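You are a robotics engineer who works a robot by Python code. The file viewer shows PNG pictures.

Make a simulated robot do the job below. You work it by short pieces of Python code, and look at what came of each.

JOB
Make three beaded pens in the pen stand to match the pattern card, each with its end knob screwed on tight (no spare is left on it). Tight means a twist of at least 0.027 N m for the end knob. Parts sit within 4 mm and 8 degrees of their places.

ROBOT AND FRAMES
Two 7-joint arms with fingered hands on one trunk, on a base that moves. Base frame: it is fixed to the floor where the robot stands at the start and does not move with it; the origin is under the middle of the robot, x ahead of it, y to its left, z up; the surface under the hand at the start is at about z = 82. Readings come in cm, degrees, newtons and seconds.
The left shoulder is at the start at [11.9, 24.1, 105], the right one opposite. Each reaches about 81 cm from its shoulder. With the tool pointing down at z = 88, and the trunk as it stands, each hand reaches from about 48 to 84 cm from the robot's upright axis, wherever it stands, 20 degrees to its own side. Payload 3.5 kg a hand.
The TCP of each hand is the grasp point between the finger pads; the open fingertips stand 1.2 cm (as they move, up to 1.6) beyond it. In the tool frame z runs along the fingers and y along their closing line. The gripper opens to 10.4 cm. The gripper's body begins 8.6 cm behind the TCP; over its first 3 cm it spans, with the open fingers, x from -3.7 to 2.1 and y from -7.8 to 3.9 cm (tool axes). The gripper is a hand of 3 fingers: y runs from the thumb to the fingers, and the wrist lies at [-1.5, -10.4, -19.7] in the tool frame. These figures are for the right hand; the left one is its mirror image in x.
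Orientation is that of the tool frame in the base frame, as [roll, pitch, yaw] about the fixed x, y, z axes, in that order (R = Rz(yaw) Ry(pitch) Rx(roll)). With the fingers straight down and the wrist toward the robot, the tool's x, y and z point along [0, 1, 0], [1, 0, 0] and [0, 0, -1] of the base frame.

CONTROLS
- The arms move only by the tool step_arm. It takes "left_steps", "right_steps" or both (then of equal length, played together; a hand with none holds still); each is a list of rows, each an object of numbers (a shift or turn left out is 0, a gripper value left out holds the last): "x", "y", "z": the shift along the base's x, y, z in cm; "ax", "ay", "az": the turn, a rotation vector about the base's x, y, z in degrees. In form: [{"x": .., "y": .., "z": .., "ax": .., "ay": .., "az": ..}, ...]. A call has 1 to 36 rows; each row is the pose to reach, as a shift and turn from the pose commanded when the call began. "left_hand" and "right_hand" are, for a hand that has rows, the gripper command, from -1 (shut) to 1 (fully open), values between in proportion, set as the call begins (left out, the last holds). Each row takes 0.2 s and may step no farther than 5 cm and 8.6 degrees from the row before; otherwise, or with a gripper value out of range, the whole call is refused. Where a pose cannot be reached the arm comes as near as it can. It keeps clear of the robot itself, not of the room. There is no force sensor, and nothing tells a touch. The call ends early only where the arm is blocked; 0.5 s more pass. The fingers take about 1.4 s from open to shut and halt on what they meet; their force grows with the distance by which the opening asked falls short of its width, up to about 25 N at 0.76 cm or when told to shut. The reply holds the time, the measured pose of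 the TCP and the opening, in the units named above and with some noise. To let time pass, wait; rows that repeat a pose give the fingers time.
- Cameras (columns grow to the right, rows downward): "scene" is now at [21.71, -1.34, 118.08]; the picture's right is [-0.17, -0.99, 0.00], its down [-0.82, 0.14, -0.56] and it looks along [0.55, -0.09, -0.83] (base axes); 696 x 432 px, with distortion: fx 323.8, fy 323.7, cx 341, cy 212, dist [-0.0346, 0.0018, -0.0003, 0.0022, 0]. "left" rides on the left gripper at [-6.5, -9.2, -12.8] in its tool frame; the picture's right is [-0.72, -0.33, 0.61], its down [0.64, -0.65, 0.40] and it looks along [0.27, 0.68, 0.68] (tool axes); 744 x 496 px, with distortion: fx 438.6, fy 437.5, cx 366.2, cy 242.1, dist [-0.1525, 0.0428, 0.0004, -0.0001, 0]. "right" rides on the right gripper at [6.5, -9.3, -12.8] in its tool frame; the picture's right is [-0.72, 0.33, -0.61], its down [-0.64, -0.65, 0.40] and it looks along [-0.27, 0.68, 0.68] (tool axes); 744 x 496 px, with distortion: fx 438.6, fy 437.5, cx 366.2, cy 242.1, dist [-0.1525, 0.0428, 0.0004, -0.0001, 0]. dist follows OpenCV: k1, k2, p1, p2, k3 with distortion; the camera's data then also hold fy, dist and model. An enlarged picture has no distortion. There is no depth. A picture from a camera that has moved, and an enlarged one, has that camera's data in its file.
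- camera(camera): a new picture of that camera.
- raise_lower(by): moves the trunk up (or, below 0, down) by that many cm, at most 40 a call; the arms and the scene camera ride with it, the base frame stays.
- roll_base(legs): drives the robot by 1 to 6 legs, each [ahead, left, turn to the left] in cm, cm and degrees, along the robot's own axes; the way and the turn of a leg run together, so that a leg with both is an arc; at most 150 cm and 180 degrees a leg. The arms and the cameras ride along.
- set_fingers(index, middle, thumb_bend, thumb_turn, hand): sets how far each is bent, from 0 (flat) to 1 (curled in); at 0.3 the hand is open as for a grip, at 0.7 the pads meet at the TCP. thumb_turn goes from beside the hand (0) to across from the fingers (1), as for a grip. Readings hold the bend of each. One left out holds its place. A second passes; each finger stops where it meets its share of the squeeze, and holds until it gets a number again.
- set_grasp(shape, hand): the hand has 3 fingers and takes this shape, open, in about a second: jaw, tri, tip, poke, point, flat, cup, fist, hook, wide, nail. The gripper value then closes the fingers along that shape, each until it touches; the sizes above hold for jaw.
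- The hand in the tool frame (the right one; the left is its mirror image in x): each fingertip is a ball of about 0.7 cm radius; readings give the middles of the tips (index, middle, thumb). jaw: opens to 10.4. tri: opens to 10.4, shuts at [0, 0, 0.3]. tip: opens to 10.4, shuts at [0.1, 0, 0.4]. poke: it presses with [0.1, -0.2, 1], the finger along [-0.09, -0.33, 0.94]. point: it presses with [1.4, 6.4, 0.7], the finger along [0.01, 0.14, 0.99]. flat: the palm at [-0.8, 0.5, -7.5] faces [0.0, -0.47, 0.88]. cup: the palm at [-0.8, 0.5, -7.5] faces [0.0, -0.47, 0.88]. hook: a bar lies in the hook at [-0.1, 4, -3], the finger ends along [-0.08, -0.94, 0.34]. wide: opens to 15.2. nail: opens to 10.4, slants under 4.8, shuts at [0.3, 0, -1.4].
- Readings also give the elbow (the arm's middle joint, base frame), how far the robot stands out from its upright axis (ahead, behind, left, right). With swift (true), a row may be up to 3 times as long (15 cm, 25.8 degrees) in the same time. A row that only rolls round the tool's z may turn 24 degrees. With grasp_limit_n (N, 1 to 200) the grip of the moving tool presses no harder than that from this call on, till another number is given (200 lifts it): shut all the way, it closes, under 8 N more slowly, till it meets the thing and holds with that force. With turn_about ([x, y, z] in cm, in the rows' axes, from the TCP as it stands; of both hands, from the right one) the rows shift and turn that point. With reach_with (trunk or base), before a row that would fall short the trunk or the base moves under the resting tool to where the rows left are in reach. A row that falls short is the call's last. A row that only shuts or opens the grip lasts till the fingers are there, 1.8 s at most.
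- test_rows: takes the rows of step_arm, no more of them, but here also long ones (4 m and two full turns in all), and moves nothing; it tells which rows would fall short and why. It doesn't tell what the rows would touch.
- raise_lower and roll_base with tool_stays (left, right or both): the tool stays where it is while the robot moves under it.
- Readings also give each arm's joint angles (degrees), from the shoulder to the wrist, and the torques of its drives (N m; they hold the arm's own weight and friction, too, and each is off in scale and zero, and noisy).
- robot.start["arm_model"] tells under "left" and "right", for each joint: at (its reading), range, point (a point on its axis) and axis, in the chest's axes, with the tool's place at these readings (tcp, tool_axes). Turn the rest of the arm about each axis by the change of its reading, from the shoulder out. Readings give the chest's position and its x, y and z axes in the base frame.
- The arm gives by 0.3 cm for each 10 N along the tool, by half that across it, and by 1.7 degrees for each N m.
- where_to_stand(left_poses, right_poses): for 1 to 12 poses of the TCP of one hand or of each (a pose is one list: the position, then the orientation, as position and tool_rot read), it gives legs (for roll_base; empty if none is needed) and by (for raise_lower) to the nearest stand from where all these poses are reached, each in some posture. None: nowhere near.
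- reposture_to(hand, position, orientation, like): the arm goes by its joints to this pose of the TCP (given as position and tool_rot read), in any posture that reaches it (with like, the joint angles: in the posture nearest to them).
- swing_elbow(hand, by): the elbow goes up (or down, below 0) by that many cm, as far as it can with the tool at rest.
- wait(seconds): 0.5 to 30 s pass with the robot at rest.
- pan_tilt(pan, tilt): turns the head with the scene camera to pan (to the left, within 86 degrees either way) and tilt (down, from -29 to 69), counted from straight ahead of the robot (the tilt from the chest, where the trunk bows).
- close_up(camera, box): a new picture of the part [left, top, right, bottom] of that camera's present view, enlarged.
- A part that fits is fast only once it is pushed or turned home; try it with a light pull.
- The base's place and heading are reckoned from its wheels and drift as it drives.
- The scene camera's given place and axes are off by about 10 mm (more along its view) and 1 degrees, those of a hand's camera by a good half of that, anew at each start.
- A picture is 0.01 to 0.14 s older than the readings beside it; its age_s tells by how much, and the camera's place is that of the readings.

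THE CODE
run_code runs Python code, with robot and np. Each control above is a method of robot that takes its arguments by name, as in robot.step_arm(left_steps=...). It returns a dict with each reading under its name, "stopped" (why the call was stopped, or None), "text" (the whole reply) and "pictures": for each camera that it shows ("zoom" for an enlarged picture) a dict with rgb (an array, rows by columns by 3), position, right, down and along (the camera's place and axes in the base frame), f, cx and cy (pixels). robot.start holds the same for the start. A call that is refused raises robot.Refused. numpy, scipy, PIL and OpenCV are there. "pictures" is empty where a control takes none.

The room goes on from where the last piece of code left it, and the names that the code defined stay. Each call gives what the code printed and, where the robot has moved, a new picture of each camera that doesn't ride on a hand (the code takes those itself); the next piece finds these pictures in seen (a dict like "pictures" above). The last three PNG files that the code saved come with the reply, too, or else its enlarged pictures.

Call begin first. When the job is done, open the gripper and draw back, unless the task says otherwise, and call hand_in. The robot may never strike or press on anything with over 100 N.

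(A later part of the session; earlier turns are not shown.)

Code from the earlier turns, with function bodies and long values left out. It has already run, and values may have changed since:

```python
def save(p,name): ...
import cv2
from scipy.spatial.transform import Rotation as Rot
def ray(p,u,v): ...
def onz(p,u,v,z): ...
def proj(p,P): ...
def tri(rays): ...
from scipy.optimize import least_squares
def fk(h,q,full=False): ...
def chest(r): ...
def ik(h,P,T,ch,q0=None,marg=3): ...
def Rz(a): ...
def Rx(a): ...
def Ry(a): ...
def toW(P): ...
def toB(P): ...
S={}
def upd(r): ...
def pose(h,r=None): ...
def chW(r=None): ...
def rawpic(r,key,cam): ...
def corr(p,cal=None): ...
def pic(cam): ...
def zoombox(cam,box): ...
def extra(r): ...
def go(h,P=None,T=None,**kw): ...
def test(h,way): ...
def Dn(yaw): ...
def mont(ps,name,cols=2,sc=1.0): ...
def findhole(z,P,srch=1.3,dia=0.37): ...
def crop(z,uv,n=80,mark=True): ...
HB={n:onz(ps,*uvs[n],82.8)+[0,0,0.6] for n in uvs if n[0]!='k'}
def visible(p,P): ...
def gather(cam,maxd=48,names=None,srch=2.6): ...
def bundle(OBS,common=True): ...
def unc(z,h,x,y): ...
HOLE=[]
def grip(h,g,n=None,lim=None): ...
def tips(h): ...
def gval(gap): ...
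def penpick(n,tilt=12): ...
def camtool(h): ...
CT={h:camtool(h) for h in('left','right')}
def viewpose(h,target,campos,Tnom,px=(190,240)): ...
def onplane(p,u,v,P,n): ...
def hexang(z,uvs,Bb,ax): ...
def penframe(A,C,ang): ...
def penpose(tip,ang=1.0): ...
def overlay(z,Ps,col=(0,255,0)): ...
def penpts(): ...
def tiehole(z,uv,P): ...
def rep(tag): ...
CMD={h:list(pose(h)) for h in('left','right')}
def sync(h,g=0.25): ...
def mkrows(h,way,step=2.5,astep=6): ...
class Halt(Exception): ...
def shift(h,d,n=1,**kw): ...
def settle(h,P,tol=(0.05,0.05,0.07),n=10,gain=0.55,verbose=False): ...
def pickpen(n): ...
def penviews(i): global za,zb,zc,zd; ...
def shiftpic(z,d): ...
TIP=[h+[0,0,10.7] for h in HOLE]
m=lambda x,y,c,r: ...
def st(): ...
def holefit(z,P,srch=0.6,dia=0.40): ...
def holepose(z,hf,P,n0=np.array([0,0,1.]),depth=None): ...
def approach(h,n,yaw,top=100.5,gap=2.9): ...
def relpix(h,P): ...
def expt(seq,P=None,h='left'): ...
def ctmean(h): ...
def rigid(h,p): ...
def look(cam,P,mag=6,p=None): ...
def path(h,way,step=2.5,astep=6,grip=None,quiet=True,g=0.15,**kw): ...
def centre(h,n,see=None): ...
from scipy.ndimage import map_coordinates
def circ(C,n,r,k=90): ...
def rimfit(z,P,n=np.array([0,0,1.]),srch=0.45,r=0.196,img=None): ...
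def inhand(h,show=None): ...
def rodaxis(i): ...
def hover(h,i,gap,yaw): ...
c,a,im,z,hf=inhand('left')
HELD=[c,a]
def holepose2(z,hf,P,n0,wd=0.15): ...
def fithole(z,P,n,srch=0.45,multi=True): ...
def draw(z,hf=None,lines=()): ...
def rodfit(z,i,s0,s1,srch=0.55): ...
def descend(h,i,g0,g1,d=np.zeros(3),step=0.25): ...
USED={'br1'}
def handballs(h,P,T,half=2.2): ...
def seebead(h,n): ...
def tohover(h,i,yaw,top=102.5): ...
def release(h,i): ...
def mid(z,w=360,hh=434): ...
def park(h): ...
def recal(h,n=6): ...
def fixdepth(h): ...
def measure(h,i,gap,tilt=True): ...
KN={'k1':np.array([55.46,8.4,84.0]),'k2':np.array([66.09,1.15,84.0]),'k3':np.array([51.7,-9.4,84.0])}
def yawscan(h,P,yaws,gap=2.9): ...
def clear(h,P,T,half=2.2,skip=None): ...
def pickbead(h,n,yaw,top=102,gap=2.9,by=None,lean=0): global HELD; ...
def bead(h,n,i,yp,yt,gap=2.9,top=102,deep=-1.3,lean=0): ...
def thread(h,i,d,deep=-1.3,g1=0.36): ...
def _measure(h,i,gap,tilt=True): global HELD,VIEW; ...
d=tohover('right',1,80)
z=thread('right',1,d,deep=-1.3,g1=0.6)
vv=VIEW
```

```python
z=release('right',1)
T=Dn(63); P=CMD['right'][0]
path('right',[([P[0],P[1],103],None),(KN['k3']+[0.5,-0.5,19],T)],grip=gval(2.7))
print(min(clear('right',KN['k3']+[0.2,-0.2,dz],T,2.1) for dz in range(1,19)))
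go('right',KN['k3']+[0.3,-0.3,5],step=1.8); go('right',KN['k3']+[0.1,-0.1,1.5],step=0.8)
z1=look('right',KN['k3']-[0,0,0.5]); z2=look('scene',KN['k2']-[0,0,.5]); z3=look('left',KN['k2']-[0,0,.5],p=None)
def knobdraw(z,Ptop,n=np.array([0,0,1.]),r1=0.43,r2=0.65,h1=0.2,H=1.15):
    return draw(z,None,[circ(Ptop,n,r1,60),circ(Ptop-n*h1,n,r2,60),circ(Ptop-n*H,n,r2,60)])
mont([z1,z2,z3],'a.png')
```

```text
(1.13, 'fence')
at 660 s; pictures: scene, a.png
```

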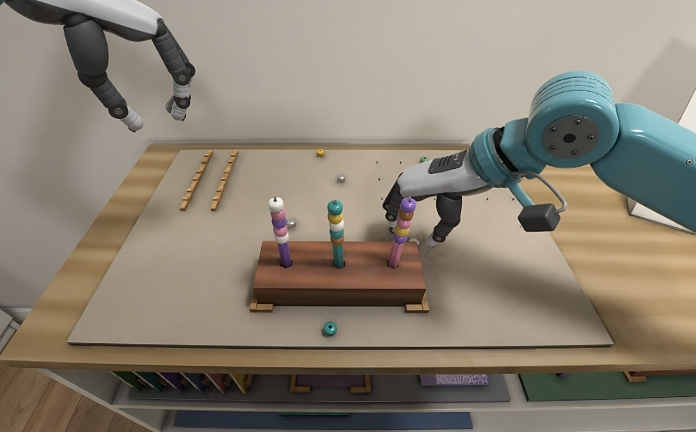

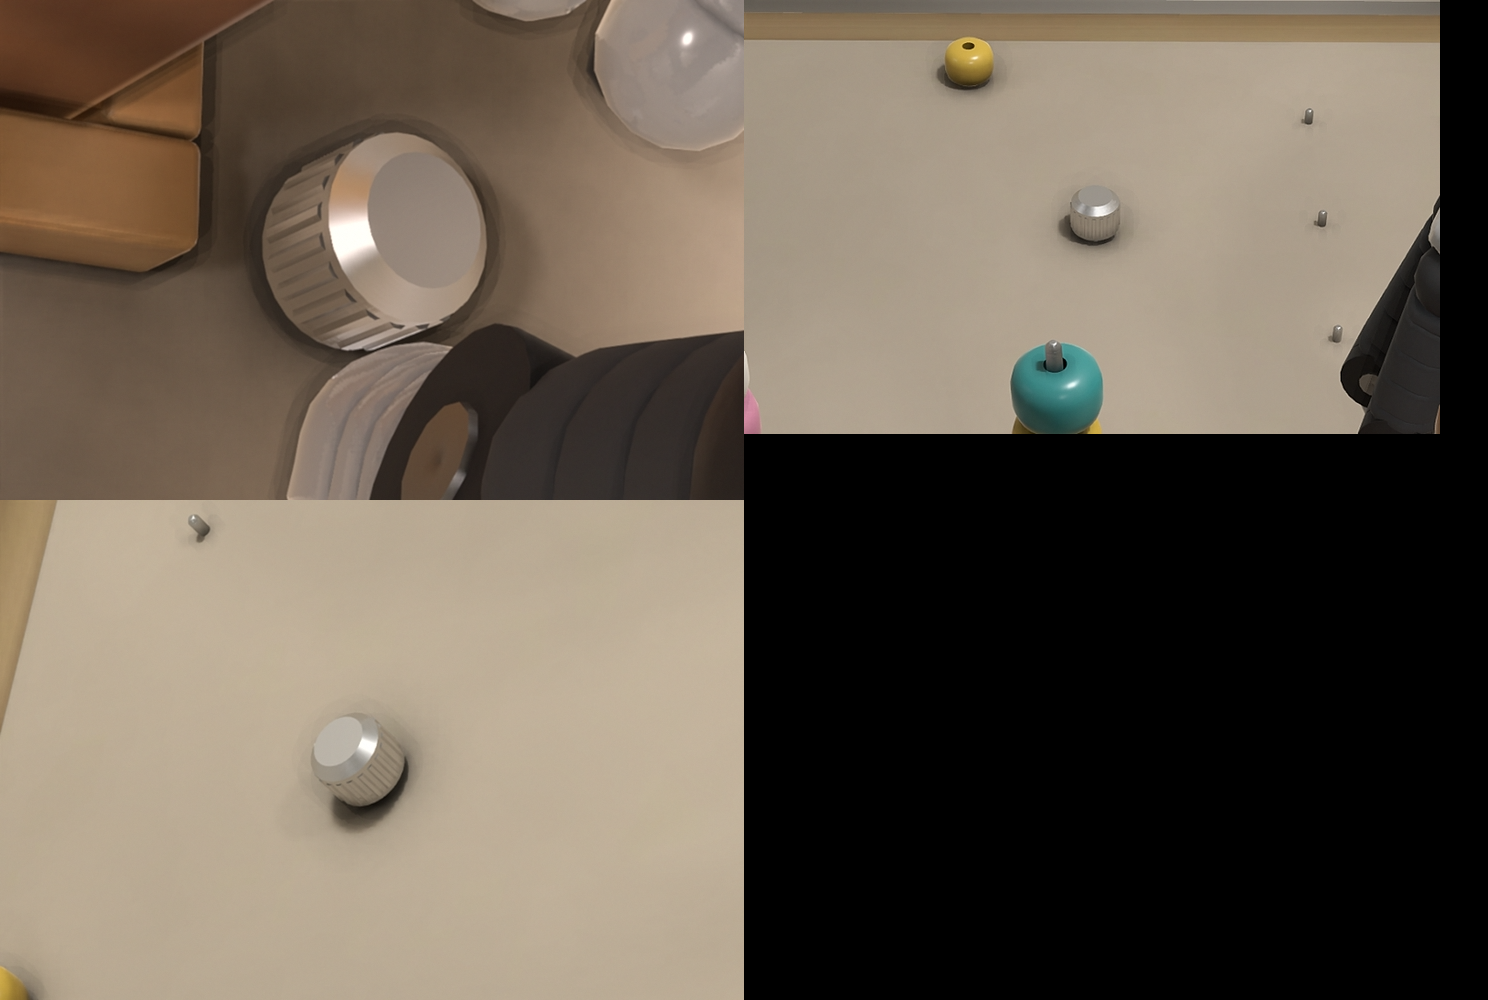

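```python
K2,e=tri([ray(z2,351,196),ray(z3,338,241)]); print(K2,e)
KR=0.43
def discedges(z,C,n,r,w):
    s=z['f']/((C-z['position'])@z['along']); c0=proj(z,C); E=proj(z,circ(C,n,r,120))
    Tn=np.roll(E,-1,0)-np.roll(E,1,0); N=np.stack([Tn[:,1],-Tn[:,0]],1); N/=np.linalg.norm(N,axis=1)[:,None]
    if (N*(E-c0)).sum()<0: N=-N
    tt=np.arange(-w,w+.01,0.25); Q=(E[:,None]+N[:,None]*tt[None,:,None]).astype(np.float32)
    im=cv2.GaussianBlur(z['rgb'].astype(np.float32),(0,0),0.8)
    I=np.stack([map_coordinates(im[...,k],[Q[...,1],Q[...,0]],order=3,mode='nearest') for k in range(3)],2)
    G=np.linalg.norm(cv2.GaussianBlur(np.gradient(I,axis=1),(9,3),sigmaX=2,sigmaY=0.8),axis=2)*4
    j=G.argmax(1); st=G.max(1); ok=(st>1.8)&(j>0)&(j<len(tt)-1)
    return Q[np.arange(len(Q)),j][ok],s
def discsearch(z,P,n,r,srch):
    s=z['f']/((P-z['position'])@z['along']); c0=proj(z,P); E=proj(z,circ(P,n,r,48))-c0
    Tn=np.roll(E,-1,0)-np.roll(E,1,0); N=np.stack([Tn[:,1],-Tn[:,0]],1); N/=np.linalg.norm(N,axis=1)[:,None]
    sg=max(1.0,0.014*s); g=cv2.GaussianBlur(z['rgb'].astype(np.float32).mean(2),(0,0),sg); gy,gx=np.gradient(g); gm=np.hypot(gx,gy)
    R=int(srch*s); dd=np.arange(-R,R+1,1.0 if s<100 else 1.5); X,Y=np.meshgrid(dd,dd); sc=np.zeros(X.shape)
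    for e,nn in zip(E,N):
        co=[Y+c0[1]+e[1],X+c0[0]+e[0]]; ax=map_coordinates(gx,co,order=1);ay=map_coordinates(gy,co,order=1)
        sc+=np.clip((abs(ax*nn[0]+ay*nn[1])-0.7*abs(ax*nn[1]-ay*nn[0]))*sg/4,0,1)
        for k in(0.35,0.75): sc-=0.4*np.clip(map_coordinates(gm,[Y+c0[1]+k*e[1],X+c0[0]+k*e[0]],order=1)*sg/4,0,1)
    sc/=len(E); sc[X**2+Y**2>R*R]=-1; sc=cv2.GaussianBlur(sc,(0,0),0.8); k=np.unravel_index(sc.argmax(),sc.shape)
    return c0+[X[k],Y[k]],sc[k]
def fitdisc(z,P,n,srch=0.4,free_r=False,wd=0.1,r=None):
    P=np.array(P,float); r=KR if r is None else r; c,score=discsearch(z,P,n,r,srch); o,d0=ray(z,*c); L=(P-o)@d0; C=o+L*d0
    s=z['f']/((C-o)@z['along']); a=np.cross(d0,[0,0,1.]);a/=np.linalg.norm(a);b=np.cross(d0,a); n0=n.copy()
    e1=np.cross(n0,a);e1/=np.linalg.norm(e1);e2=np.cross(n0,e1); x=np.zeros(6)
    def un(x):
        n=n0+x[2]*e1+x[3]*e2; return o+(L+x[4])*d0+x[0]*a+x[1]*b,n/np.linalg.norm(n),r+x[5]
    for w in(0.06*s,0.035*s,1.8):
        C,n,rr=un(x); pts,_=discedges(z,C,n,rr,max(w,1.8))
        if len(pts)<25: return None
        D=np.array([ray(z,*p)[1] for p in pts])
        def f(x):
            C,n,rr=un(x); Q=o+D*(((C-o)@n)/(D@n))[:,None]
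            return np.r_[(np.linalg.norm(Q-C,axis=1)-rr)*s/0.35,x[4]/(1e-3 if free_r else wd)*2,x[5]/(1 if free_r else 1e-4)]
        x=least_squares(f,x,loss='cauchy',x_scale=[.01,.01,.02,.02,.001 if free_r else .1,.01 if free_r else 1e-4]).x
    C,n,rr=un(x); good=abs(f(x)[:-2]*0.35)<0.55
    return C,n,int(good.sum()),dict(pts=pts[good],c=proj(z,C),r=rr,score=score)
up=np.array([0,0,1.]); ims=[]
for z,P in((z1,onz(z1,425,220,K2[2])),(z2,K2),(z3,K2)):
    C,n,k,hf=fitdisc(z,P,up,0.2,free_r=True); print(C,np.degrees(n[:2]),k,round(hf['r'],3),hf['score'])
    q=dict(z); q['rgb']=draw(z,hf); ims.append(cv2.resize(crop({'rgb':knobdraw(q,C,up,hf['r'],0.66,0.23,C[2]-82.9)},proj(z,C-[0,0,.5]),150 if z is z1 else 75,False),(450,450)))
mont(ims,'a.png',cols=3)
```

```text
[66.41  1.09 83.98] [np.float64(0.016745761144463325), np.float64(0.016745761144451594)]
[51.67 -9.34 83.88] [-30.27   8.76] 31 0.596 0.3052498907415858
[66.44  1.08 84.01] [-0.24  0.01] 104 0.497 0.3461687502173584
[66.41  1.09 83.97] [ 0.14 -0.26] 117 0.502 0.4211867455277954
at 660 s; pictures: a.png
```

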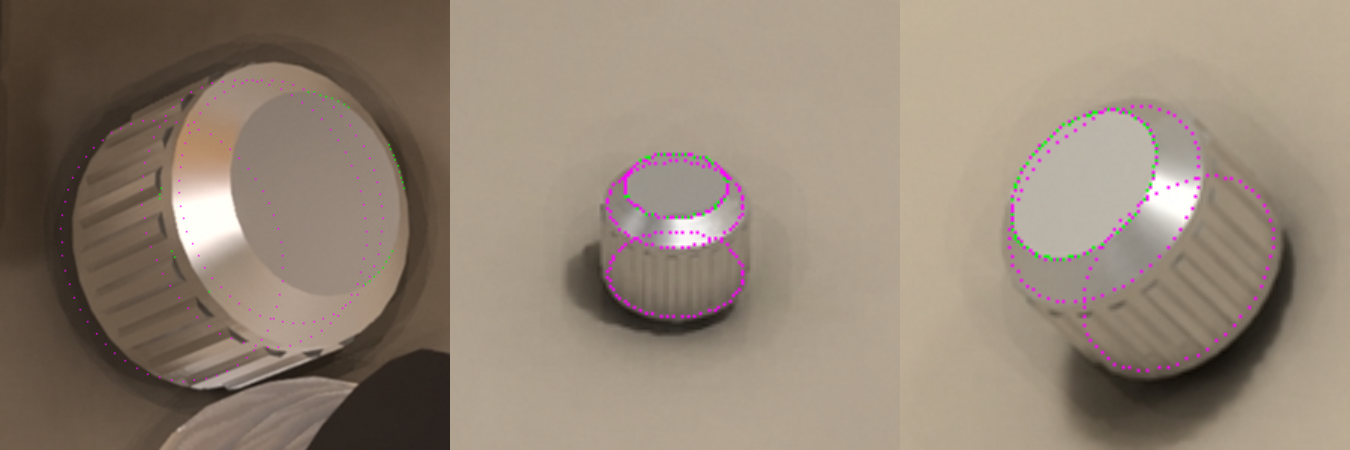

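```python
KR=0.50; KH=1.1
C,n,k,hf=fitdisc(z1,onz(z1,425,220,84.0),up,0.2); print(C,np.degrees(n[:2]),k)
KN['k3']=onz(z1,*hf['c'],84.0); KN['k2']=np.array([K2[0],K2[1],84.0])
def seeknob(h,n):
    z=look(h,KN[n]); b=fitdisc(z,KN[n],up,0.45)
    if b is None or b[2]<55 or np.degrees(np.linalg.norm(b[1][:2]))>4: save({'rgb':draw(z,b and b[3])},'a.png'); raise Halt('knob not seen %s'%(b and b[:3],))
    return onz(z,*b[3]['c'],84.0),z
def gripknob(h,n):
    global HELD
    T=CMD[h][1]; G=lambda P:np.array([P[0],P[1],84.04])-T@[0,0.04,0]
    P,z=seeknob(h,n); print(' seen off mm',np.round((P-KN[n])*10,1)[:2]); go(h,G(P),step=0.45,g=0)
    for i in range(3):
        P,z=seeknob(h,n); e=G(P)-CMD[h][0]
        if np.linalg.norm(e[:2])<0.07: break
        shift(h,e*0.75)
    print(' left over mm',np.round(e[:2]*10,1))
    grip(h,-1,lim=4); upd(robot.wait(seconds=0.5)); shift(h,[0,0,2.4],4)
    P,T=CMD[h]; H=P+T@[0,-0.05,0.05]; z=look(h,H); b=fitdisc(z,H,up,0.4)
    if b is None or b[2]<35: save(z,'a.png'); raise Halt('held knob not seen')
    C,nn,k,hf=b; HELD=[T.T@(C-P),T.T@-nn]
    print(' held',HELD[0],'tilt',np.round(np.degrees(HELD[1][:2]),1),'rim',k,'gap',S[h+'_finger_gap'],S[h+'_fingertips'])
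    USED.add(n); return draw(z,hf)
im=gripknob('right','k3'); save({'rgb':im},'a.png')
```

```text
[51.77 -9.33 84.02] [ 0.28 -0.1 ] 120
 seen off mm [-0.  0.]
 left over mm [0.3 0.2]
 held [-0.03  0.31 -0.13] tilt [-0.4 -5. ] rim 74 gap 1.2 [[0.81, 1.24, 0.43], [-0.91, 1.12, 0.28], [0.05, -1.15, 0.21]]
at 665 s; pictures: scene, a.png
```

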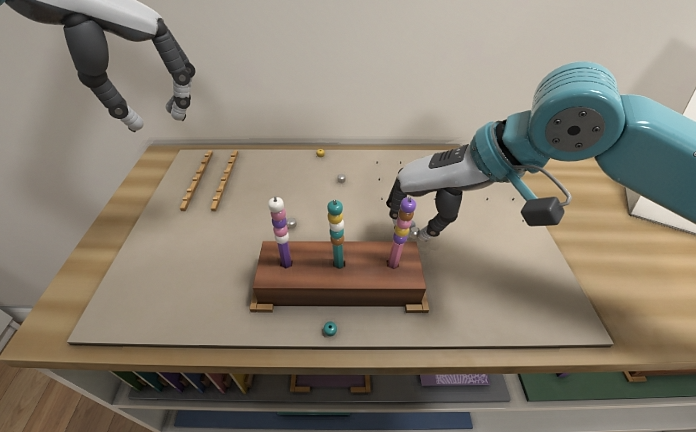

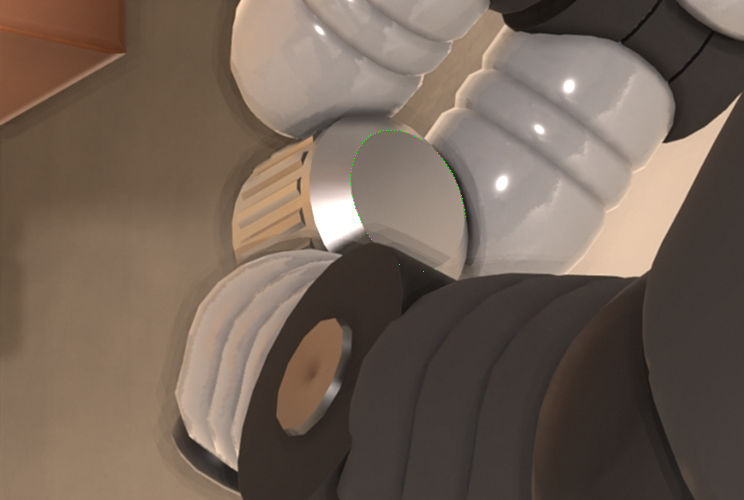

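```python
P=CMD['right'][0]; path('right',[(P+[0.5,-0.5,4],None),([52.5,-10,104],None)],step=2)
Pv,Tv=viewpose('left',TIP[2]+[0,0,1],np.array([57,22,101.]),Rx(-25)@Dn(-85)); print(Pv,Pv+Tv@[1.5,-10.4,-19.7],clear('left',Pv,Tv),test('left',[(Pv,Tv)]).split('\n')[0])
go('left',Pv+[0,0,5],Tv); go('left',Pv,Tv,step=1.5); print(toW(S['left_elbow']))
T2=Rx(28)@Dn(75); print(test('right',[([50,-8,109],T2)]).split('\n')[0])
go('right',[50,-8,109],T2); upd(robot.wait(seconds=0.4))
P,T=CMD['right']; Bt=P+T@(HELD[0]+KH*HELD[1]); z=look('left',Bt); print(z['f']/((Bt-z['position'])@z['along']),toW(S['right_elbow']))
c=crop(z,proj(z,Bt),110,False); mont([cv2.resize(c,None,fx=2.2,fy=2.2,interpolation=cv2.INTER_CUBIC),pic('left')],'a.png')
```

```text
[58.31  4.39 99.84] [ 67.49  24.56 102.54] (5.44, 'wall') every row is in reach
[40.48 28.45 97.2 ]
every row is in reach
Traceback (most recent call last):
  File "code92", line 5, in <module>
    go('right',[50,-8,109],T2); upd(robot.wait(seconds=0.4))
                                    ~~~~~~~~~~^^^^^^^^^^^^^
Refused: 0.4 is not a number from 0.5 to 30
at 674 s; pictures: scene
```

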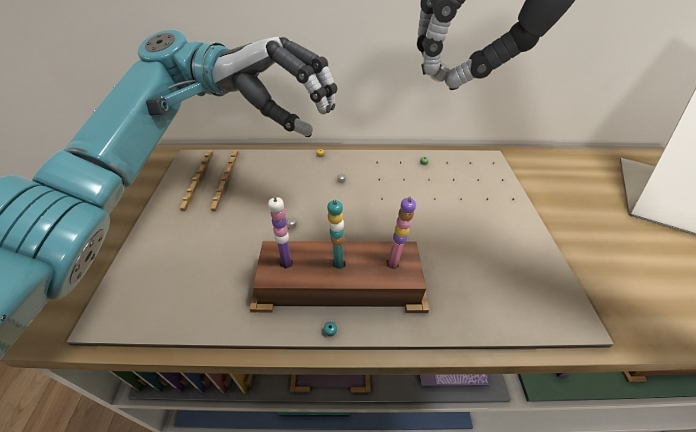

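```python
upd(robot.wait(seconds=0.5))
P,T=CMD['right']; Bt=P+T@(HELD[0]+KH*HELD[1]); z=look('left',Bt); print(z['f']/((Bt-z['position'])@z['along']),toW(S['right_elbow']))
zz={'rgb':draw(z,None,[circ(Bt,T@HELD[1],r,24) for r in(0.2,0.7)])}
c=crop(zz,proj(z,Bt),110,False); mont([cv2.resize(c,None,fx=2.2,fy=2.2,interpolation=cv2.INTER_CUBIC),pic('left')],'a.png')
```

```text
84.15148233031756 [ 35.03 -42.6  103.06]
at 674 s; pictures: scene, a.png
```

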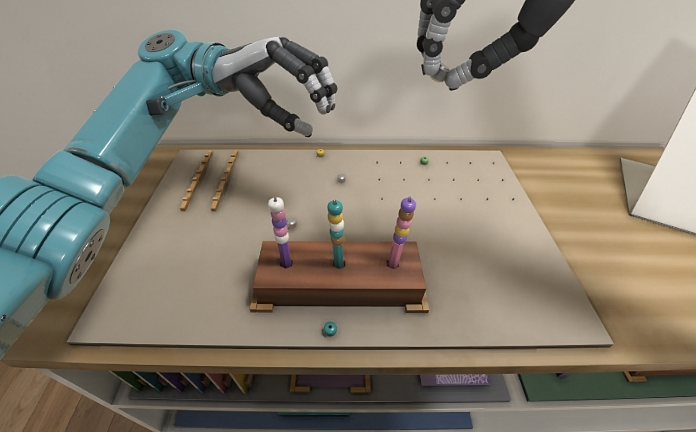

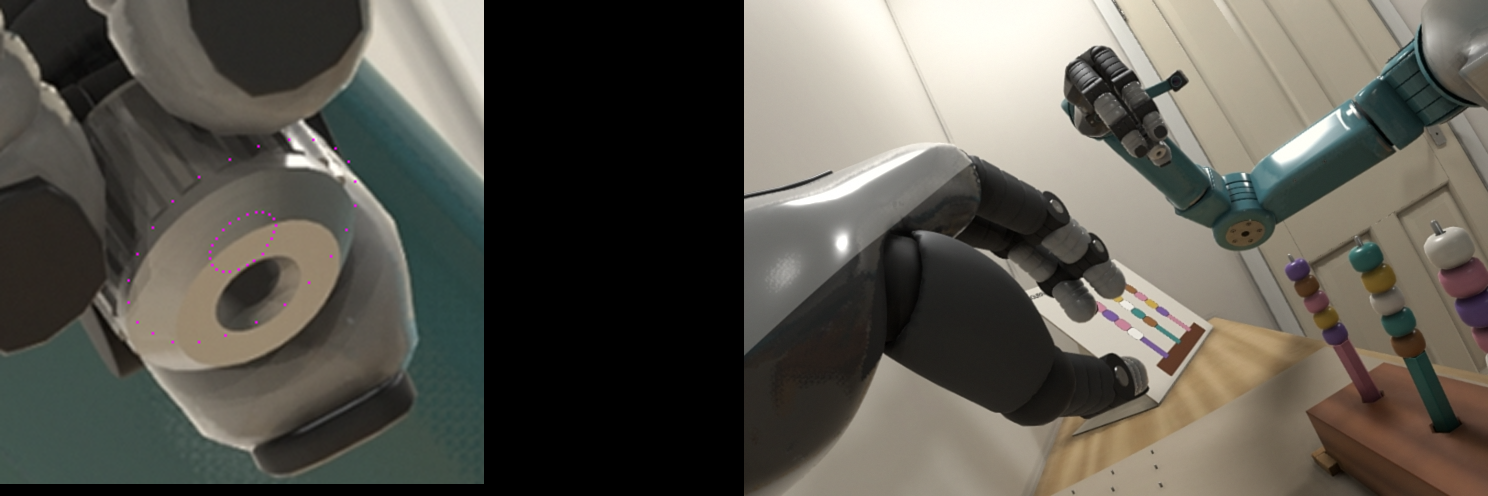

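```python
KH=1.2; HELD[0]=CT['right'][0]+(HELD[0]-CT['right'][0])*(0.02-CT['right'][0][2])/(HELD[0][2]-CT['right'][0][2])
go('right',[48,-7,104],Dn(70))
for i in(2,1):
  for seq in((70,100,115,130,145,160),(70,30,0,-20,-40,-60,-80)):
    t=test('right',[(TIP[i]+[0,0,1],Dn(y)) for y in seq]).split('\n')[0]; rows,_,_=mkrows('right',[(TIP[i]+[0,0,1],Dn(y)) for y in seq],8,20)
    print(i,[round(70+r['az']) for r in rows],t[:170])
zs=[look('scene',t) for t in TIP]+[look('left',t) for t in TIP]
cs=[np.round(proj(z,t)) for z,t in zip(zs,TIP+TIP)]
mont([cv2.resize(crop(z,c,60,True),None,fx=2,fy=2,interpolation=cv2.INTER_CUBIC) for z,c in zip(zs,cs)],'a.png',cols=6)
```

```text
2 [70, 85, 100, 115, 130, 145, 160] every row is in reach
2 [70, 50, 30, 15, 0, -20, -40, -60, -80] every row is in reach
1 [70, 70, 85, 100, 115, 130, 145, 160] every row is in reach
1 [70, 70, 50, 30, 15, 0, -20, -40, -60, -80] every row is in reach
at 676 s; pictures: scene, a.png
```

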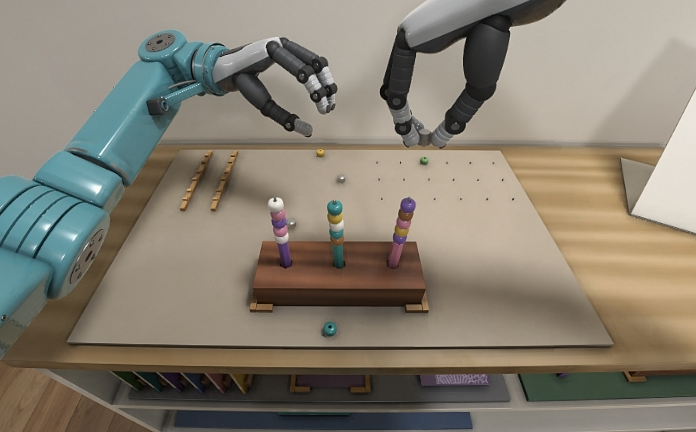

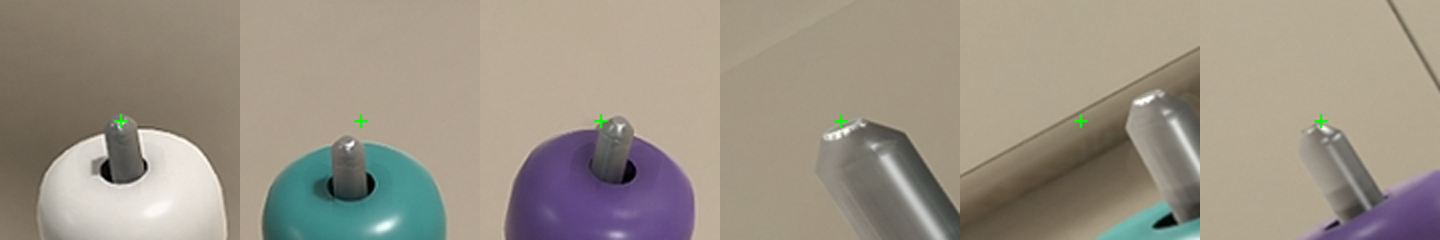

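```python
px=[(121,119),(107,140),(137,121),(124,128),(186,97),(116,129)]
uv=[c+(np.array(p)-120.5)/2 for c,p in zip(cs,px)]
for i in range(3):
    P,e=tri([ray(zs[i],*uv[i]),ray(zs[3+i],*uv[3+i])]); print(P,P-HOLE[i],np.array(e)); TIP[i]=P
def kmeasure(h,i,gap,own=True):
    global HELD,VIEW
    P,T=CMD[h]; a=rodaxis(i); fixdepth(h); H=P+T@HELD[0]
    z=look(h,H+[0,0,-1.2]); C,n,k,hf=fitdisc(z,H,-T@HELD[1],0.2)
    moved=np.linalg.norm(np.cross(C-H,ray(z,*hf['c'])[1])); dt=np.degrees(np.arccos(np.clip(n@(-T@HELD[1]),-1,1)))
    HELD=[T.T@(C-P),T.T@-n]; fixdepth(h); L1=[];q1=0
    if own: n1,t1,sl1,q1,L1=rodfit(z,i,0.1,0.5,0.35); e1=n1@(C-KH*n-TIP[i])-t1
    zs=look('scene',H+[0,0,-1.5]); Cs,ns,ks,hfs=fitdisc(zs,H,n,0.35)
    n2,t2,sl2,q2,L2=rodfit(zs,i,0.1,0.45,0.35); e2=n2@(Cs-KH*n-TIP[i])-t2
    VIEW=[draw(z,hf,L1),draw(zs,hfs,L2)]
    d=np.linalg.solve(np.array([n1,n2,a]),[e1,e2,0]) if own else n2*e2
    mis=np.degrees(n-a)[:2]
    print(' gap %.2f off mm'%gap,np.round(d[:2]*10,2),'tilt',np.round(mis,1),np.round(np.degrees(ns-a)[:2],1),'rim',k,ks,'q %.2f %.2f'%(q1,q2),'moved %.2f mm %.1f deg'%(moved*10,dt))
    return d,mis
Ph,Th=hover('right',2,1.5,65); go('right',Ph+[0,0,2],Th); go('right',Ph,Th,step=0.7)
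d,mis=kmeasure('right',2,1.5)
zl=look('left',TIP[2]+[0,0,1]); mont(VIEW+[zl],'a.png',sc=0.8)
```

```text
[45.84  7.37 97.79] [ 0.38 -0.08 10.84] [0.01 0.01]
[45.5   1.43 97.77] [-0.09  0.48 10.86] [0.01 0.01]
[46.09 -6.05 97.75] [ 0.38 -0.49 10.83] [0.02 0.02]
 gap 1.50 off mm [ 0.01 -1.67] tilt [-2.  -0.4] [-1.9 -0.8] rim 72 115 q 1.18 1.29 moved 0.90 mm 2.0 deg
at 677 s; pictures: scene, a.png
```

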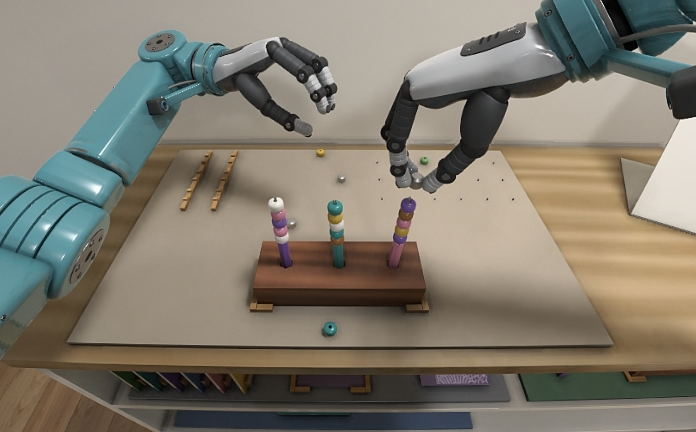

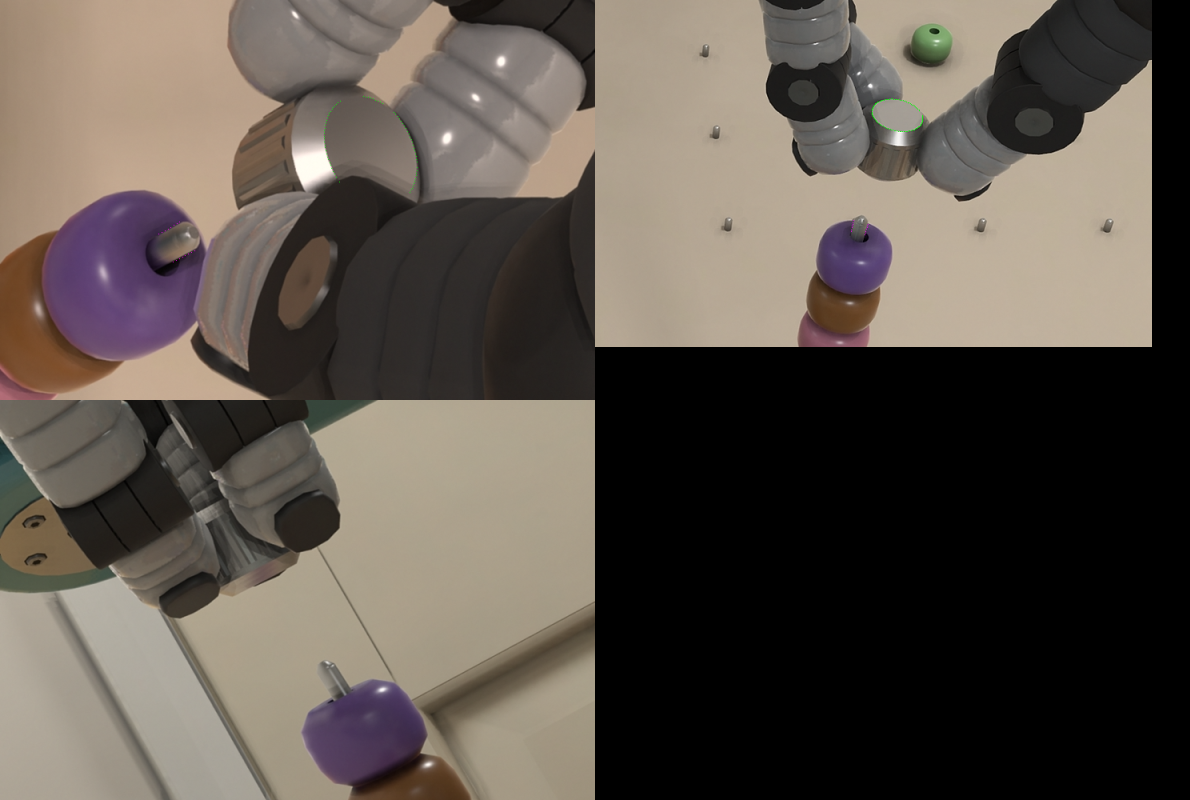

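```python
def retilt(h,i,yaw,d):
    P,T=CMD[h]; Bt=P+T@(HELD[0]+KH*HELD[1]); T2=hover(h,i,1.2,yaw)[1]
    go(h,Bt-d-T2@(HELD[0]+KH*HELD[1]),T2,step=0.5,astep=3,g=0)
retilt('right',2,65,d); d,mis=kmeasure('right',2,1.5); v0=VIEW[0]
descend('right',2,1.5,0.55,d); d,mis=kmeasure('right',2,0.55,own=False)
def sideview(cam,i,dz=0.3,n=110,sc=2.2,marks=True):
    z=look(cam,TIP[i]+[0,0,dz]); a=rodaxis(i)
    zz={'rgb':draw(z,None,[TIP[i]+np.outer(np.arange(-0.6,2.2,0.1),a)] if marks else [])}
    return cv2.resize(crop(zz,proj(z,TIP[i]+[0,0,dz]),n,False),None,fx=sc,fy=sc,interpolation=cv2.INTER_CUBIC)
mont([cv2.resize(v0[150:370,120:340],None,fx=2.2,fy=2.2),sideview('scene',2,0.6),sideview('left',2)],'a.png',cols=3)
```

```text
gap 1.50 off mm [0.18 0.81] tilt [ 0.  -0.1] [ 0.1 -0.2] rim 73 114 q 1.44 1.20 moved 0.04 mm 0.1 deg
 gap 0.55 off mm [-0.2  -0.68] tilt [0.1 0.2] [-0.1 -0.1] rim 72 114 q 0.00 1.32 moved 0.27 mm 0.3 deg
at 679 s; pictures: scene, a.png
```

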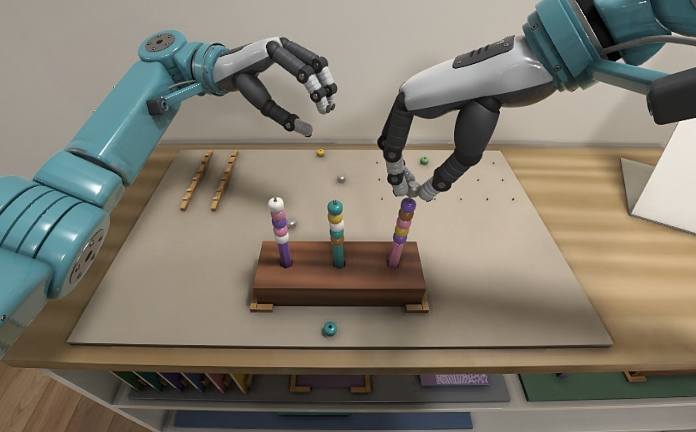

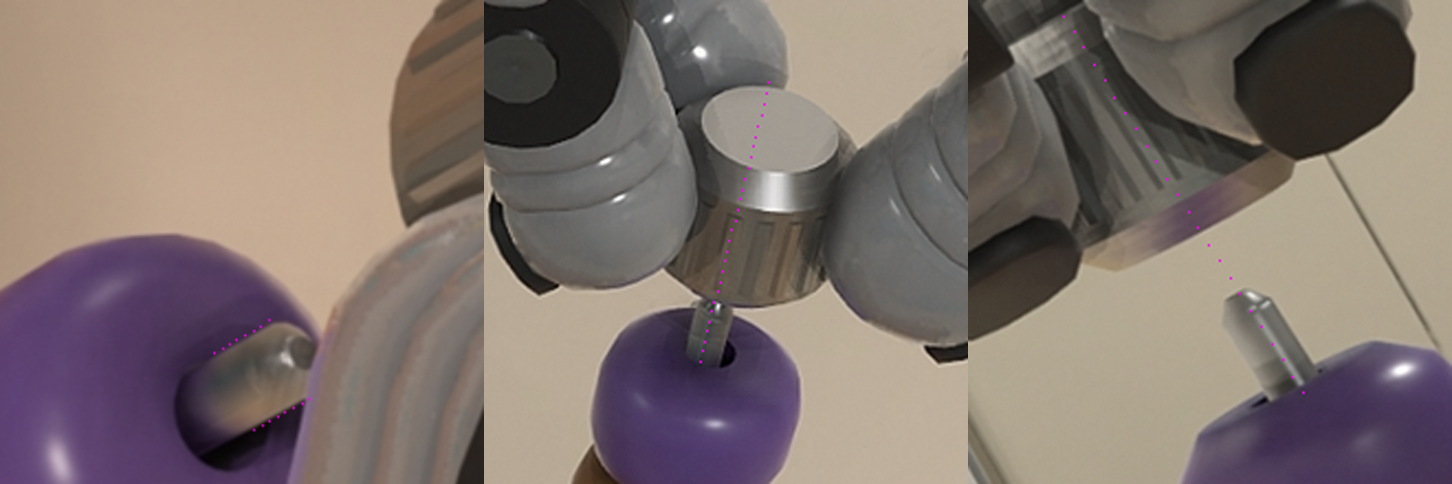

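```python
def kstate(h,pr=True):
    P,T=CMD[h]; H=P+T@HELD[0]; z=look(h,H); C,n,k,hf=fitdisc(z,H,-T@HELD[1],0.3); o,d0=ray(z,*hf['c'])
    mv=T.T@(o+d0*((H-o)@d0)-H); dt=np.degrees((T.T@-n-HELD[1])[:2])
    if pr: print(' knob in hand: moved mm',np.round(mv*10,2),'tilt change',np.round(dt,1),'rim',k,'cmd z %.2f'%P[2])
    return mv,dt,z
ims=[]
descend('right',2,0.41,0.05,np.array([-0.07,-0.07,0]),step=0.15); kstate('right'); ims.append(sideview('left',2,0,90,2))
for k in range(3):
    descend('right',2,0.12,0); kstate('right'); ims.append(sideview('left',2,0,90,2))
mont(ims,'a.png',cols=4)
```

```text
knob in hand: moved mm [ 0.01  0.01 -0.  ] tilt change [-0.2  0.1] rim 77 cmd z 99.14
 knob in hand: moved mm [ 0.    0.01 -0.  ] tilt change [0.  0.1] rim 78 cmd z 99.02
 knob in hand: moved mm [ 0.01 -0.02  0.02] tilt change [ 0.4 -0.1] rim 77 cmd z 98.90
 knob in hand: moved mm [-0.2   0.11 -0.18] tilt change [ 4.4 -2. ] rim 49 cmd z 98.78
at 682 s; pictures: scene, a.png
```

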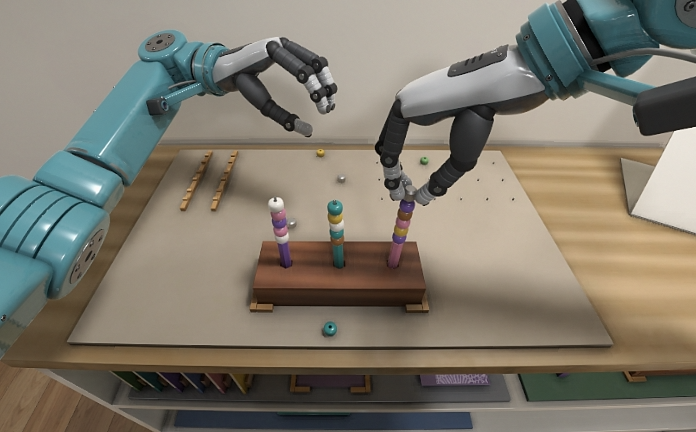

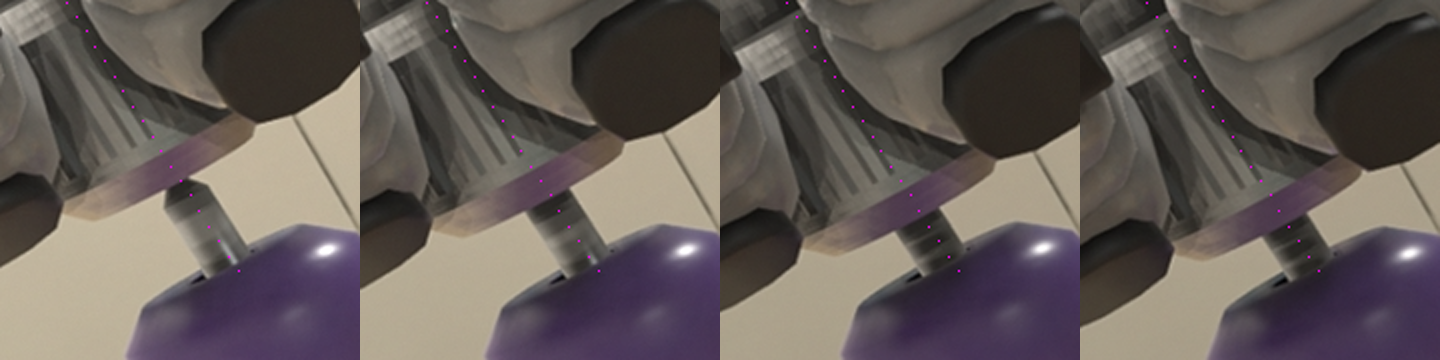

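```python
YAW={}
def turn(h,deg,dz=0.0,axis=None,centre=None,astep=8.0,**kw):
    P,T=CMD[h]; a=-T@HELD[1] if axis is None else axis; c=P+T@(HELD[0]+0.6*HELD[1]) if centre is None else centre
    n=int(np.ceil(abs(deg)/astep)); way=[]
    for k in range(1,n+1):
        R=Rot.from_rotvec(a*np.radians(deg*k/n)).as_matrix(); way.append((c+R@(P-c)+a*dz*k/n,R@T))
    path(h,way,step=3,astep=8.5,g=0,**kw)
    T=CMD[h][1]; return np.degrees(np.arctan2(T[1,1],T[0,1]))
def knurl(h,z=None):
    P,T=CMD[h]; H=P+T@HELD[0]; z=z or look(h,H); return crop(z,proj(z,H+[0,0,-0.5]),130,False)
ims=[cv2.resize(knurl('right'),(360,360))]; ims2=[sideview('left',2,0,90,2)]
for k in range(3):
    print(turn('right',-30,-0.01),S['right_joint angles'],toW(S['right_elbow'])); mv,dt,z=kstate('right'); ims.append(cv2.resize(knurl('right',z),(360,360))); ims2.append(sideview('left',2,0,90,2))
mont(ims+ims2,'a.png',cols=4)
```

```text
34.6803890891519 [105.7, 39.8, -62.8, 128.7, 76.5, -83.3, 55.1] [ 36.15 -41.29 106.93]
 knob in hand: moved mm [ 0.12  0.22 -0.1 ] tilt change [-1.1 -0.4] rim 75 cmd z 98.78
4.744659822237502 [115.1, 30.0, -70.8, 129.6, 71.1, -101.9, 91.0] [ 38.49 -36.82 110.84]
 knob in hand: moved mm [ 0.12  0.17 -0.06] tilt change [-0.4 -0.5] rim 80 cmd z 98.77
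-25.1816616560136 [131.7, 19.6, -87.6, 121.4, 83.2, -107.0, 123.8] [ 37.84 -31.19 118.49]
 knob in hand: moved mm [-0.04  0.81 -0.61] tilt change [-0.6 -0.1] rim 72 cmd z 98.77
at 686 s; pictures: scene, a.png
```

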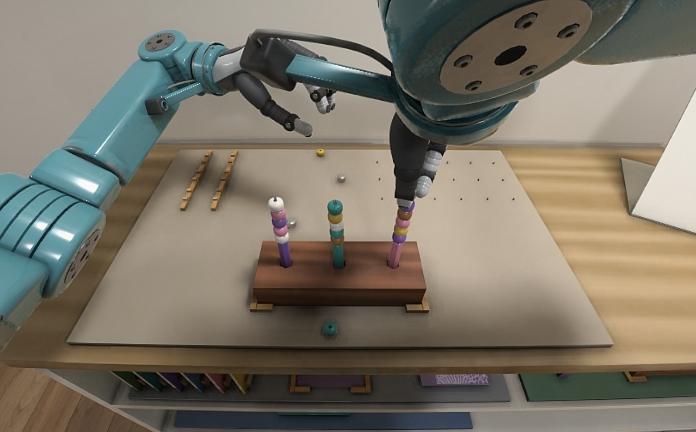

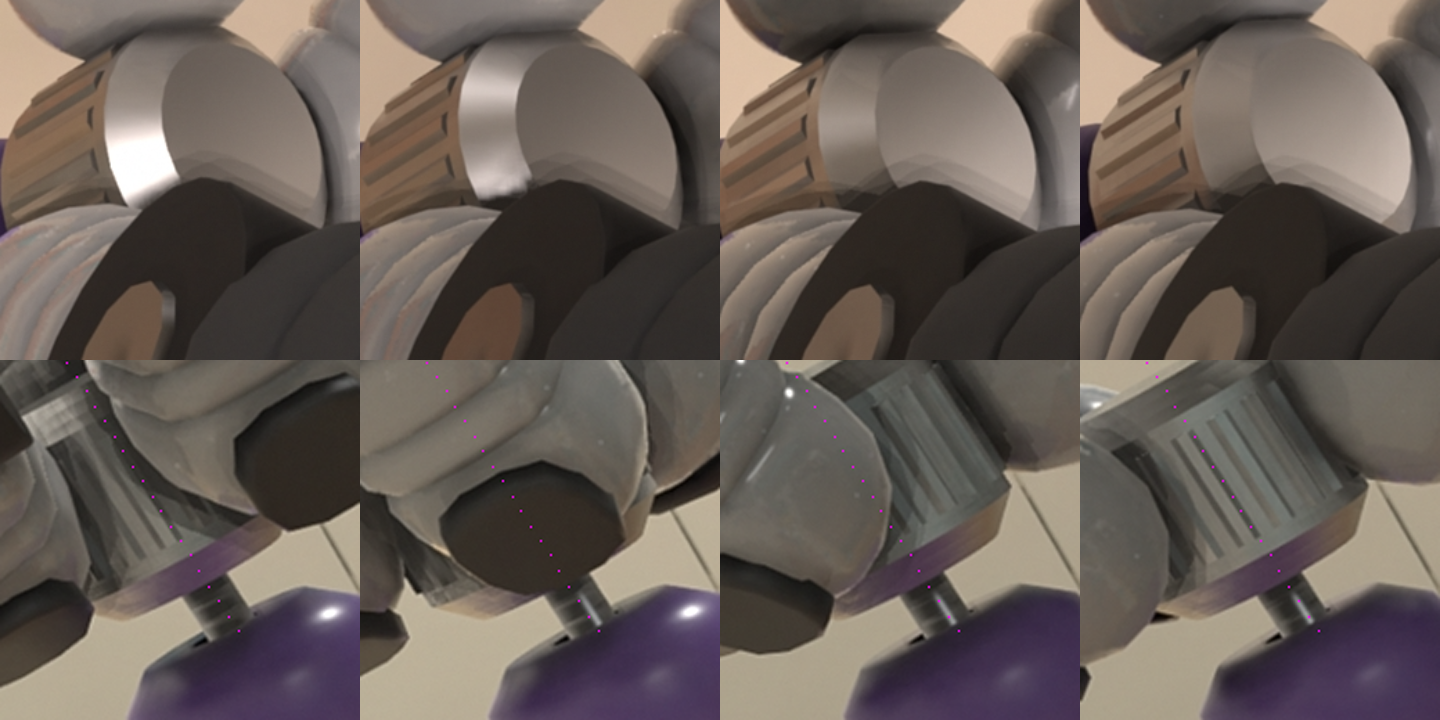

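```python
def rectify(cam,i,z=None):
    z=z or look(cam,TIP[i]); a=rodaxis(i); n=np.cross(TIP[i]-z['position'],a); n/=np.linalg.norm(n)
    ss=np.arange(1.5,-1.5,-0.01); tt=np.arange(-1.3,1.3,0.01)
    Q=TIP[i]+ss[:,None,None]*a+tt[None,:,None]*n; uv=proj(z,Q.reshape(-1,3)).reshape(len(ss),len(tt),2).astype(np.float32)
    return cv2.remap(z['rgb'],uv[...,0],uv[...,1],cv2.INTER_CUBIC)
def ruled(im):
    im=im.copy()
    for y in range(0,300,10): im[y,:(12 if y%50==0 else 5)]=(255,0,0); im[y,-(12 if y%50==0 else 5):]=(255,0,0)
    return im
r0=rectify('left',2)
descend('right',2,0,0.3); r1=rectify('left',2); kstate('right')
mont([ruled(r0),ruled(r1)],'a.png',sc=1.6)
```

```text
knob in hand: moved mm [ 0.1   0.72 -0.48] tilt change [-1.2 -0.1] rim 76 cmd z 99.07
at 687 s; pictures: scene, a.png
```

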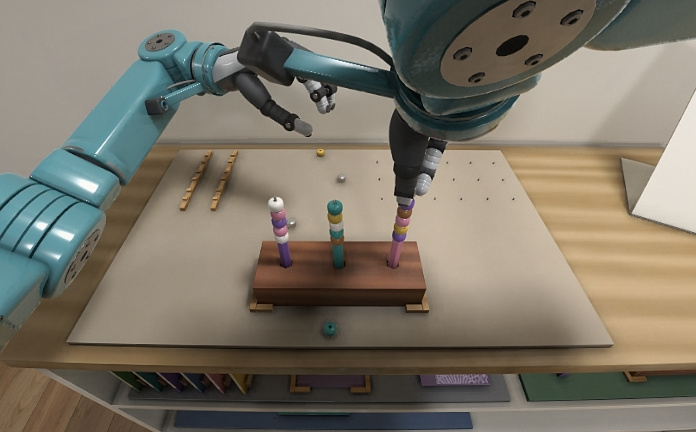

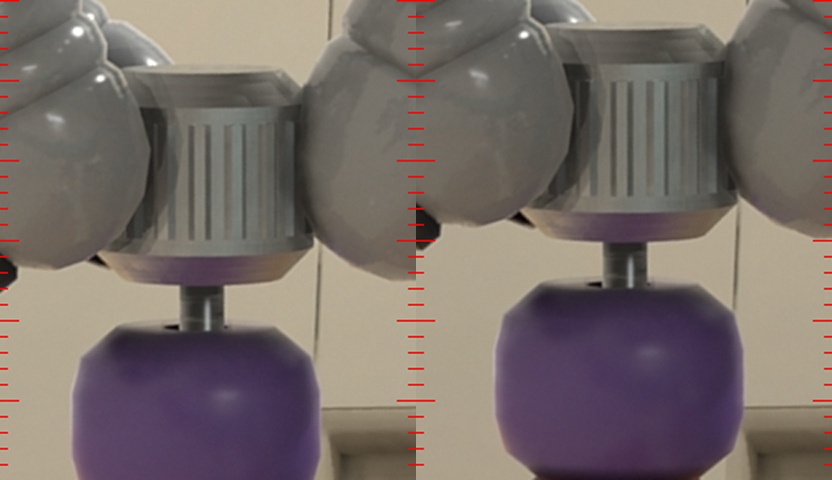

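```python
def gapof(im):
    g=im.astype(float); bg=np.median(g[120:215,:].reshape(-1,3)[g[120:215,:].sum(2).reshape(-1)>np.percentile(g[120:215].sum(2),85)],0)
    m=(np.linalg.norm(g-bg,axis=2)<22); out=[]
    for x in range(40,220):
        col=m[140:240,x]; out.append(col.sum())
    return np.array(out)
KZ={}
def regrip(h,i,yaw,ktop,lim=4,guess=None):
    """open, swing back to yaw, centre on the knob (top at ktop) and close"""
    global HELD
    P,T=CMD[h]; c=P+T@(HELD[0]+0.6*HELD[1]) if guess is None else guess; c=np.array([c[0],c[1],ktop])
    c[:2]=0.5*(c[:2]+HOLE[i][:2])
    grip(h,gval(2.9),lim=200)
    y0=np.degrees(np.arctan2(T[1,1],T[0,1])); n=max(1,int(np.ceil(abs(yaw-y0)/7.5)))
    G=lambda c,y:np.array([c[0],c[1],ktop-0.18])-Dn(y)@[0,0.08,0]
    way=[(P+(G(c,y0)-P)*min(1,k/3)+(G(c,y0+(yaw-y0)*k/n)-G(c,y0)),Dn(y0+(yaw-y0)*k/n)) for k in range(0,n+1)]
    path(h,way,step=3,astep=8.4)
    z=look(h,c); b=fitdisc(z,c,up,0.8,wd=0.05)
    if b is None or b[2]<45 or np.degrees(np.linalg.norm(b[1][:2]))>7: save({'rgb':draw(z,b and b[3])},'a.png'); raise Halt('knob not seen %s'%(b and b[:3],))
    C=onz(z,*b[3]['c'],ktop); go(h,G(C,yaw),step=0.3,g=0)
    grip(h,-1,lim=lim); upd(robot.wait(seconds=0.5))
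    P,T=CMD[h]; z=look(h,C); b=fitdisc(z,C,up,0.4,wd=0.05)
    if b is not None and b[2]>=45 and np.degrees(np.linalg.norm(b[1][:2]))<8: C2=onz(z,*b[3]['c'],ktop); HELD=[T.T@(C2-P),T.T@-b[1]]
    else: C2=C; HELD=[T.T@(C-P),np.array([0,0,1.])]; print(' (no fit when closed)')
    print(' lean',np.round((C-HOLE[i])[:2],2),'held',np.round(HELD[0],2),'gap',S[h+'_finger_gap'])
    return z
def stroke(h,i,deg,dz=0.0,toward=0.5):
    P,T=CMD[h]; c=P+T@(HELD[0]+0.6*HELD[1]); d=np.r_[(HOLE[i]-c)[:2]*toward,dz]
    n=int(np.ceil(abs(deg)/8)); way=[]
    for k in range(1,n+1):
        R=Rz(deg*k/n); way.append((c+R@(P-c)+d*min(1,2*k/n),R@T))
    path(h,way,step=3,astep=8.5,g=0)
descend('right',2,0.27,0)
ktop=97.25+0.27+1.3; ims=[]
for k in range(2):
    z=regrip('right',2,125,ktop); print(toW(S['right_elbow']),S['right_joint angles'])
    stroke('right',2,-150); ims.append(ruled(rectify('left',2)))
mont(ims+[cv2.resize(z['rgb'],None,fx=0.6,fy=0.6)],'a.png',cols=3,sc=1.2)
```

```text
lean [ 0.32 -0.09] held [ 0.01  0.41 -0.18] gap 0.56
[ 39.09 -35.68 109.2 ] [112.6, 28.1, -74.7, 90.1, 128.0, -88.9, -56.3]
 lean [-0.02  0.58] held [-0.14  0.28 -0.18] gap 0.54
[ 39.32 -35.53 109.31] [112.4, 27.7, -75.0, 90.8, 127.9, -87.8, -55.7]
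at 714 s; pictures: scene, a.png
```

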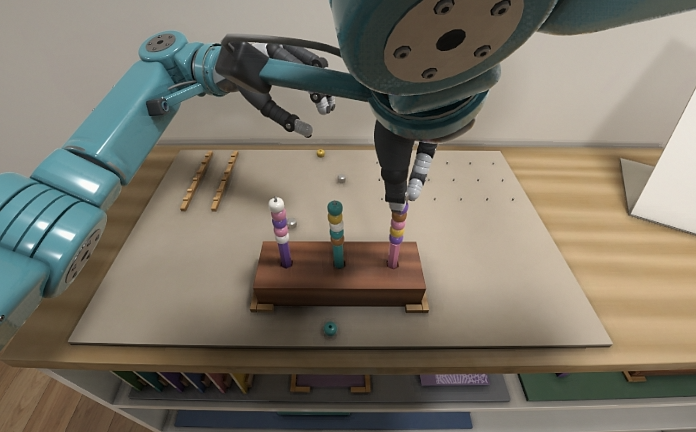

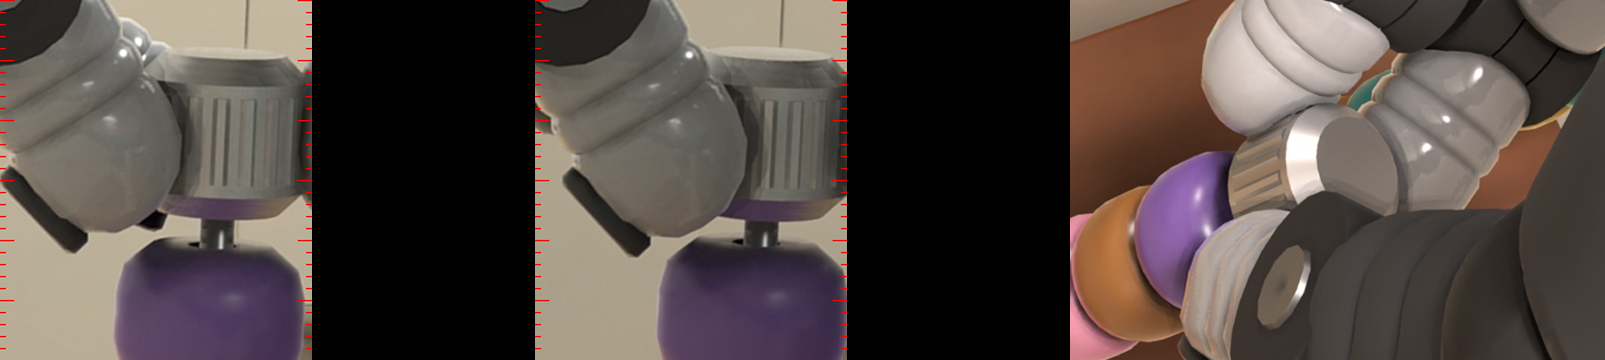

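```python
def rectify(cam,i,z=None,res=0.01):
    c=HOLE[i]+[0,0,10.85]; z=z or look(cam,c); a=up; n=np.cross(c-z['position'],a); n/=np.linalg.norm(n)
    ss=np.arange(1.5,-1.5,-res); tt=np.arange(-1.3,1.3,res)
    Q=c+ss[:,None,None]*a+tt[None,:,None]*n; uv=proj(z,Q.reshape(-1,3)).reshape(len(ss),len(tt),2).astype(np.float32)
    return cv2.remap(z['rgb'],uv[...,0],uv[...,1],cv2.INTER_CUBIC)
ktop=98.79; ims=[]
for k in range(5):
    z=regrip('right',2,125,ktop); stroke('right',2,-150); ims.append(ruled(rectify('left',2))); ktop-=0.028
mont(ims,'a.png',cols=5,sc=1.15)
```

```text
lean [0.02 0.65] held [-0.03  0.22 -0.18] gap 0.64
 lean [-0.04  0.63] held [ 0.06  0.3  -0.18] gap 0.08
 lean [-0.14  0.53] held [-0.04  0.1  -0.18] gap 0.34
 lean [-0.    0.41] held [-0.14  0.12 -0.18] gap 0.26
 lean [0.13 0.57] held [-0.11  0.31 -0.18] gap 0.62
at 780 s; pictures: scene, a.png
```

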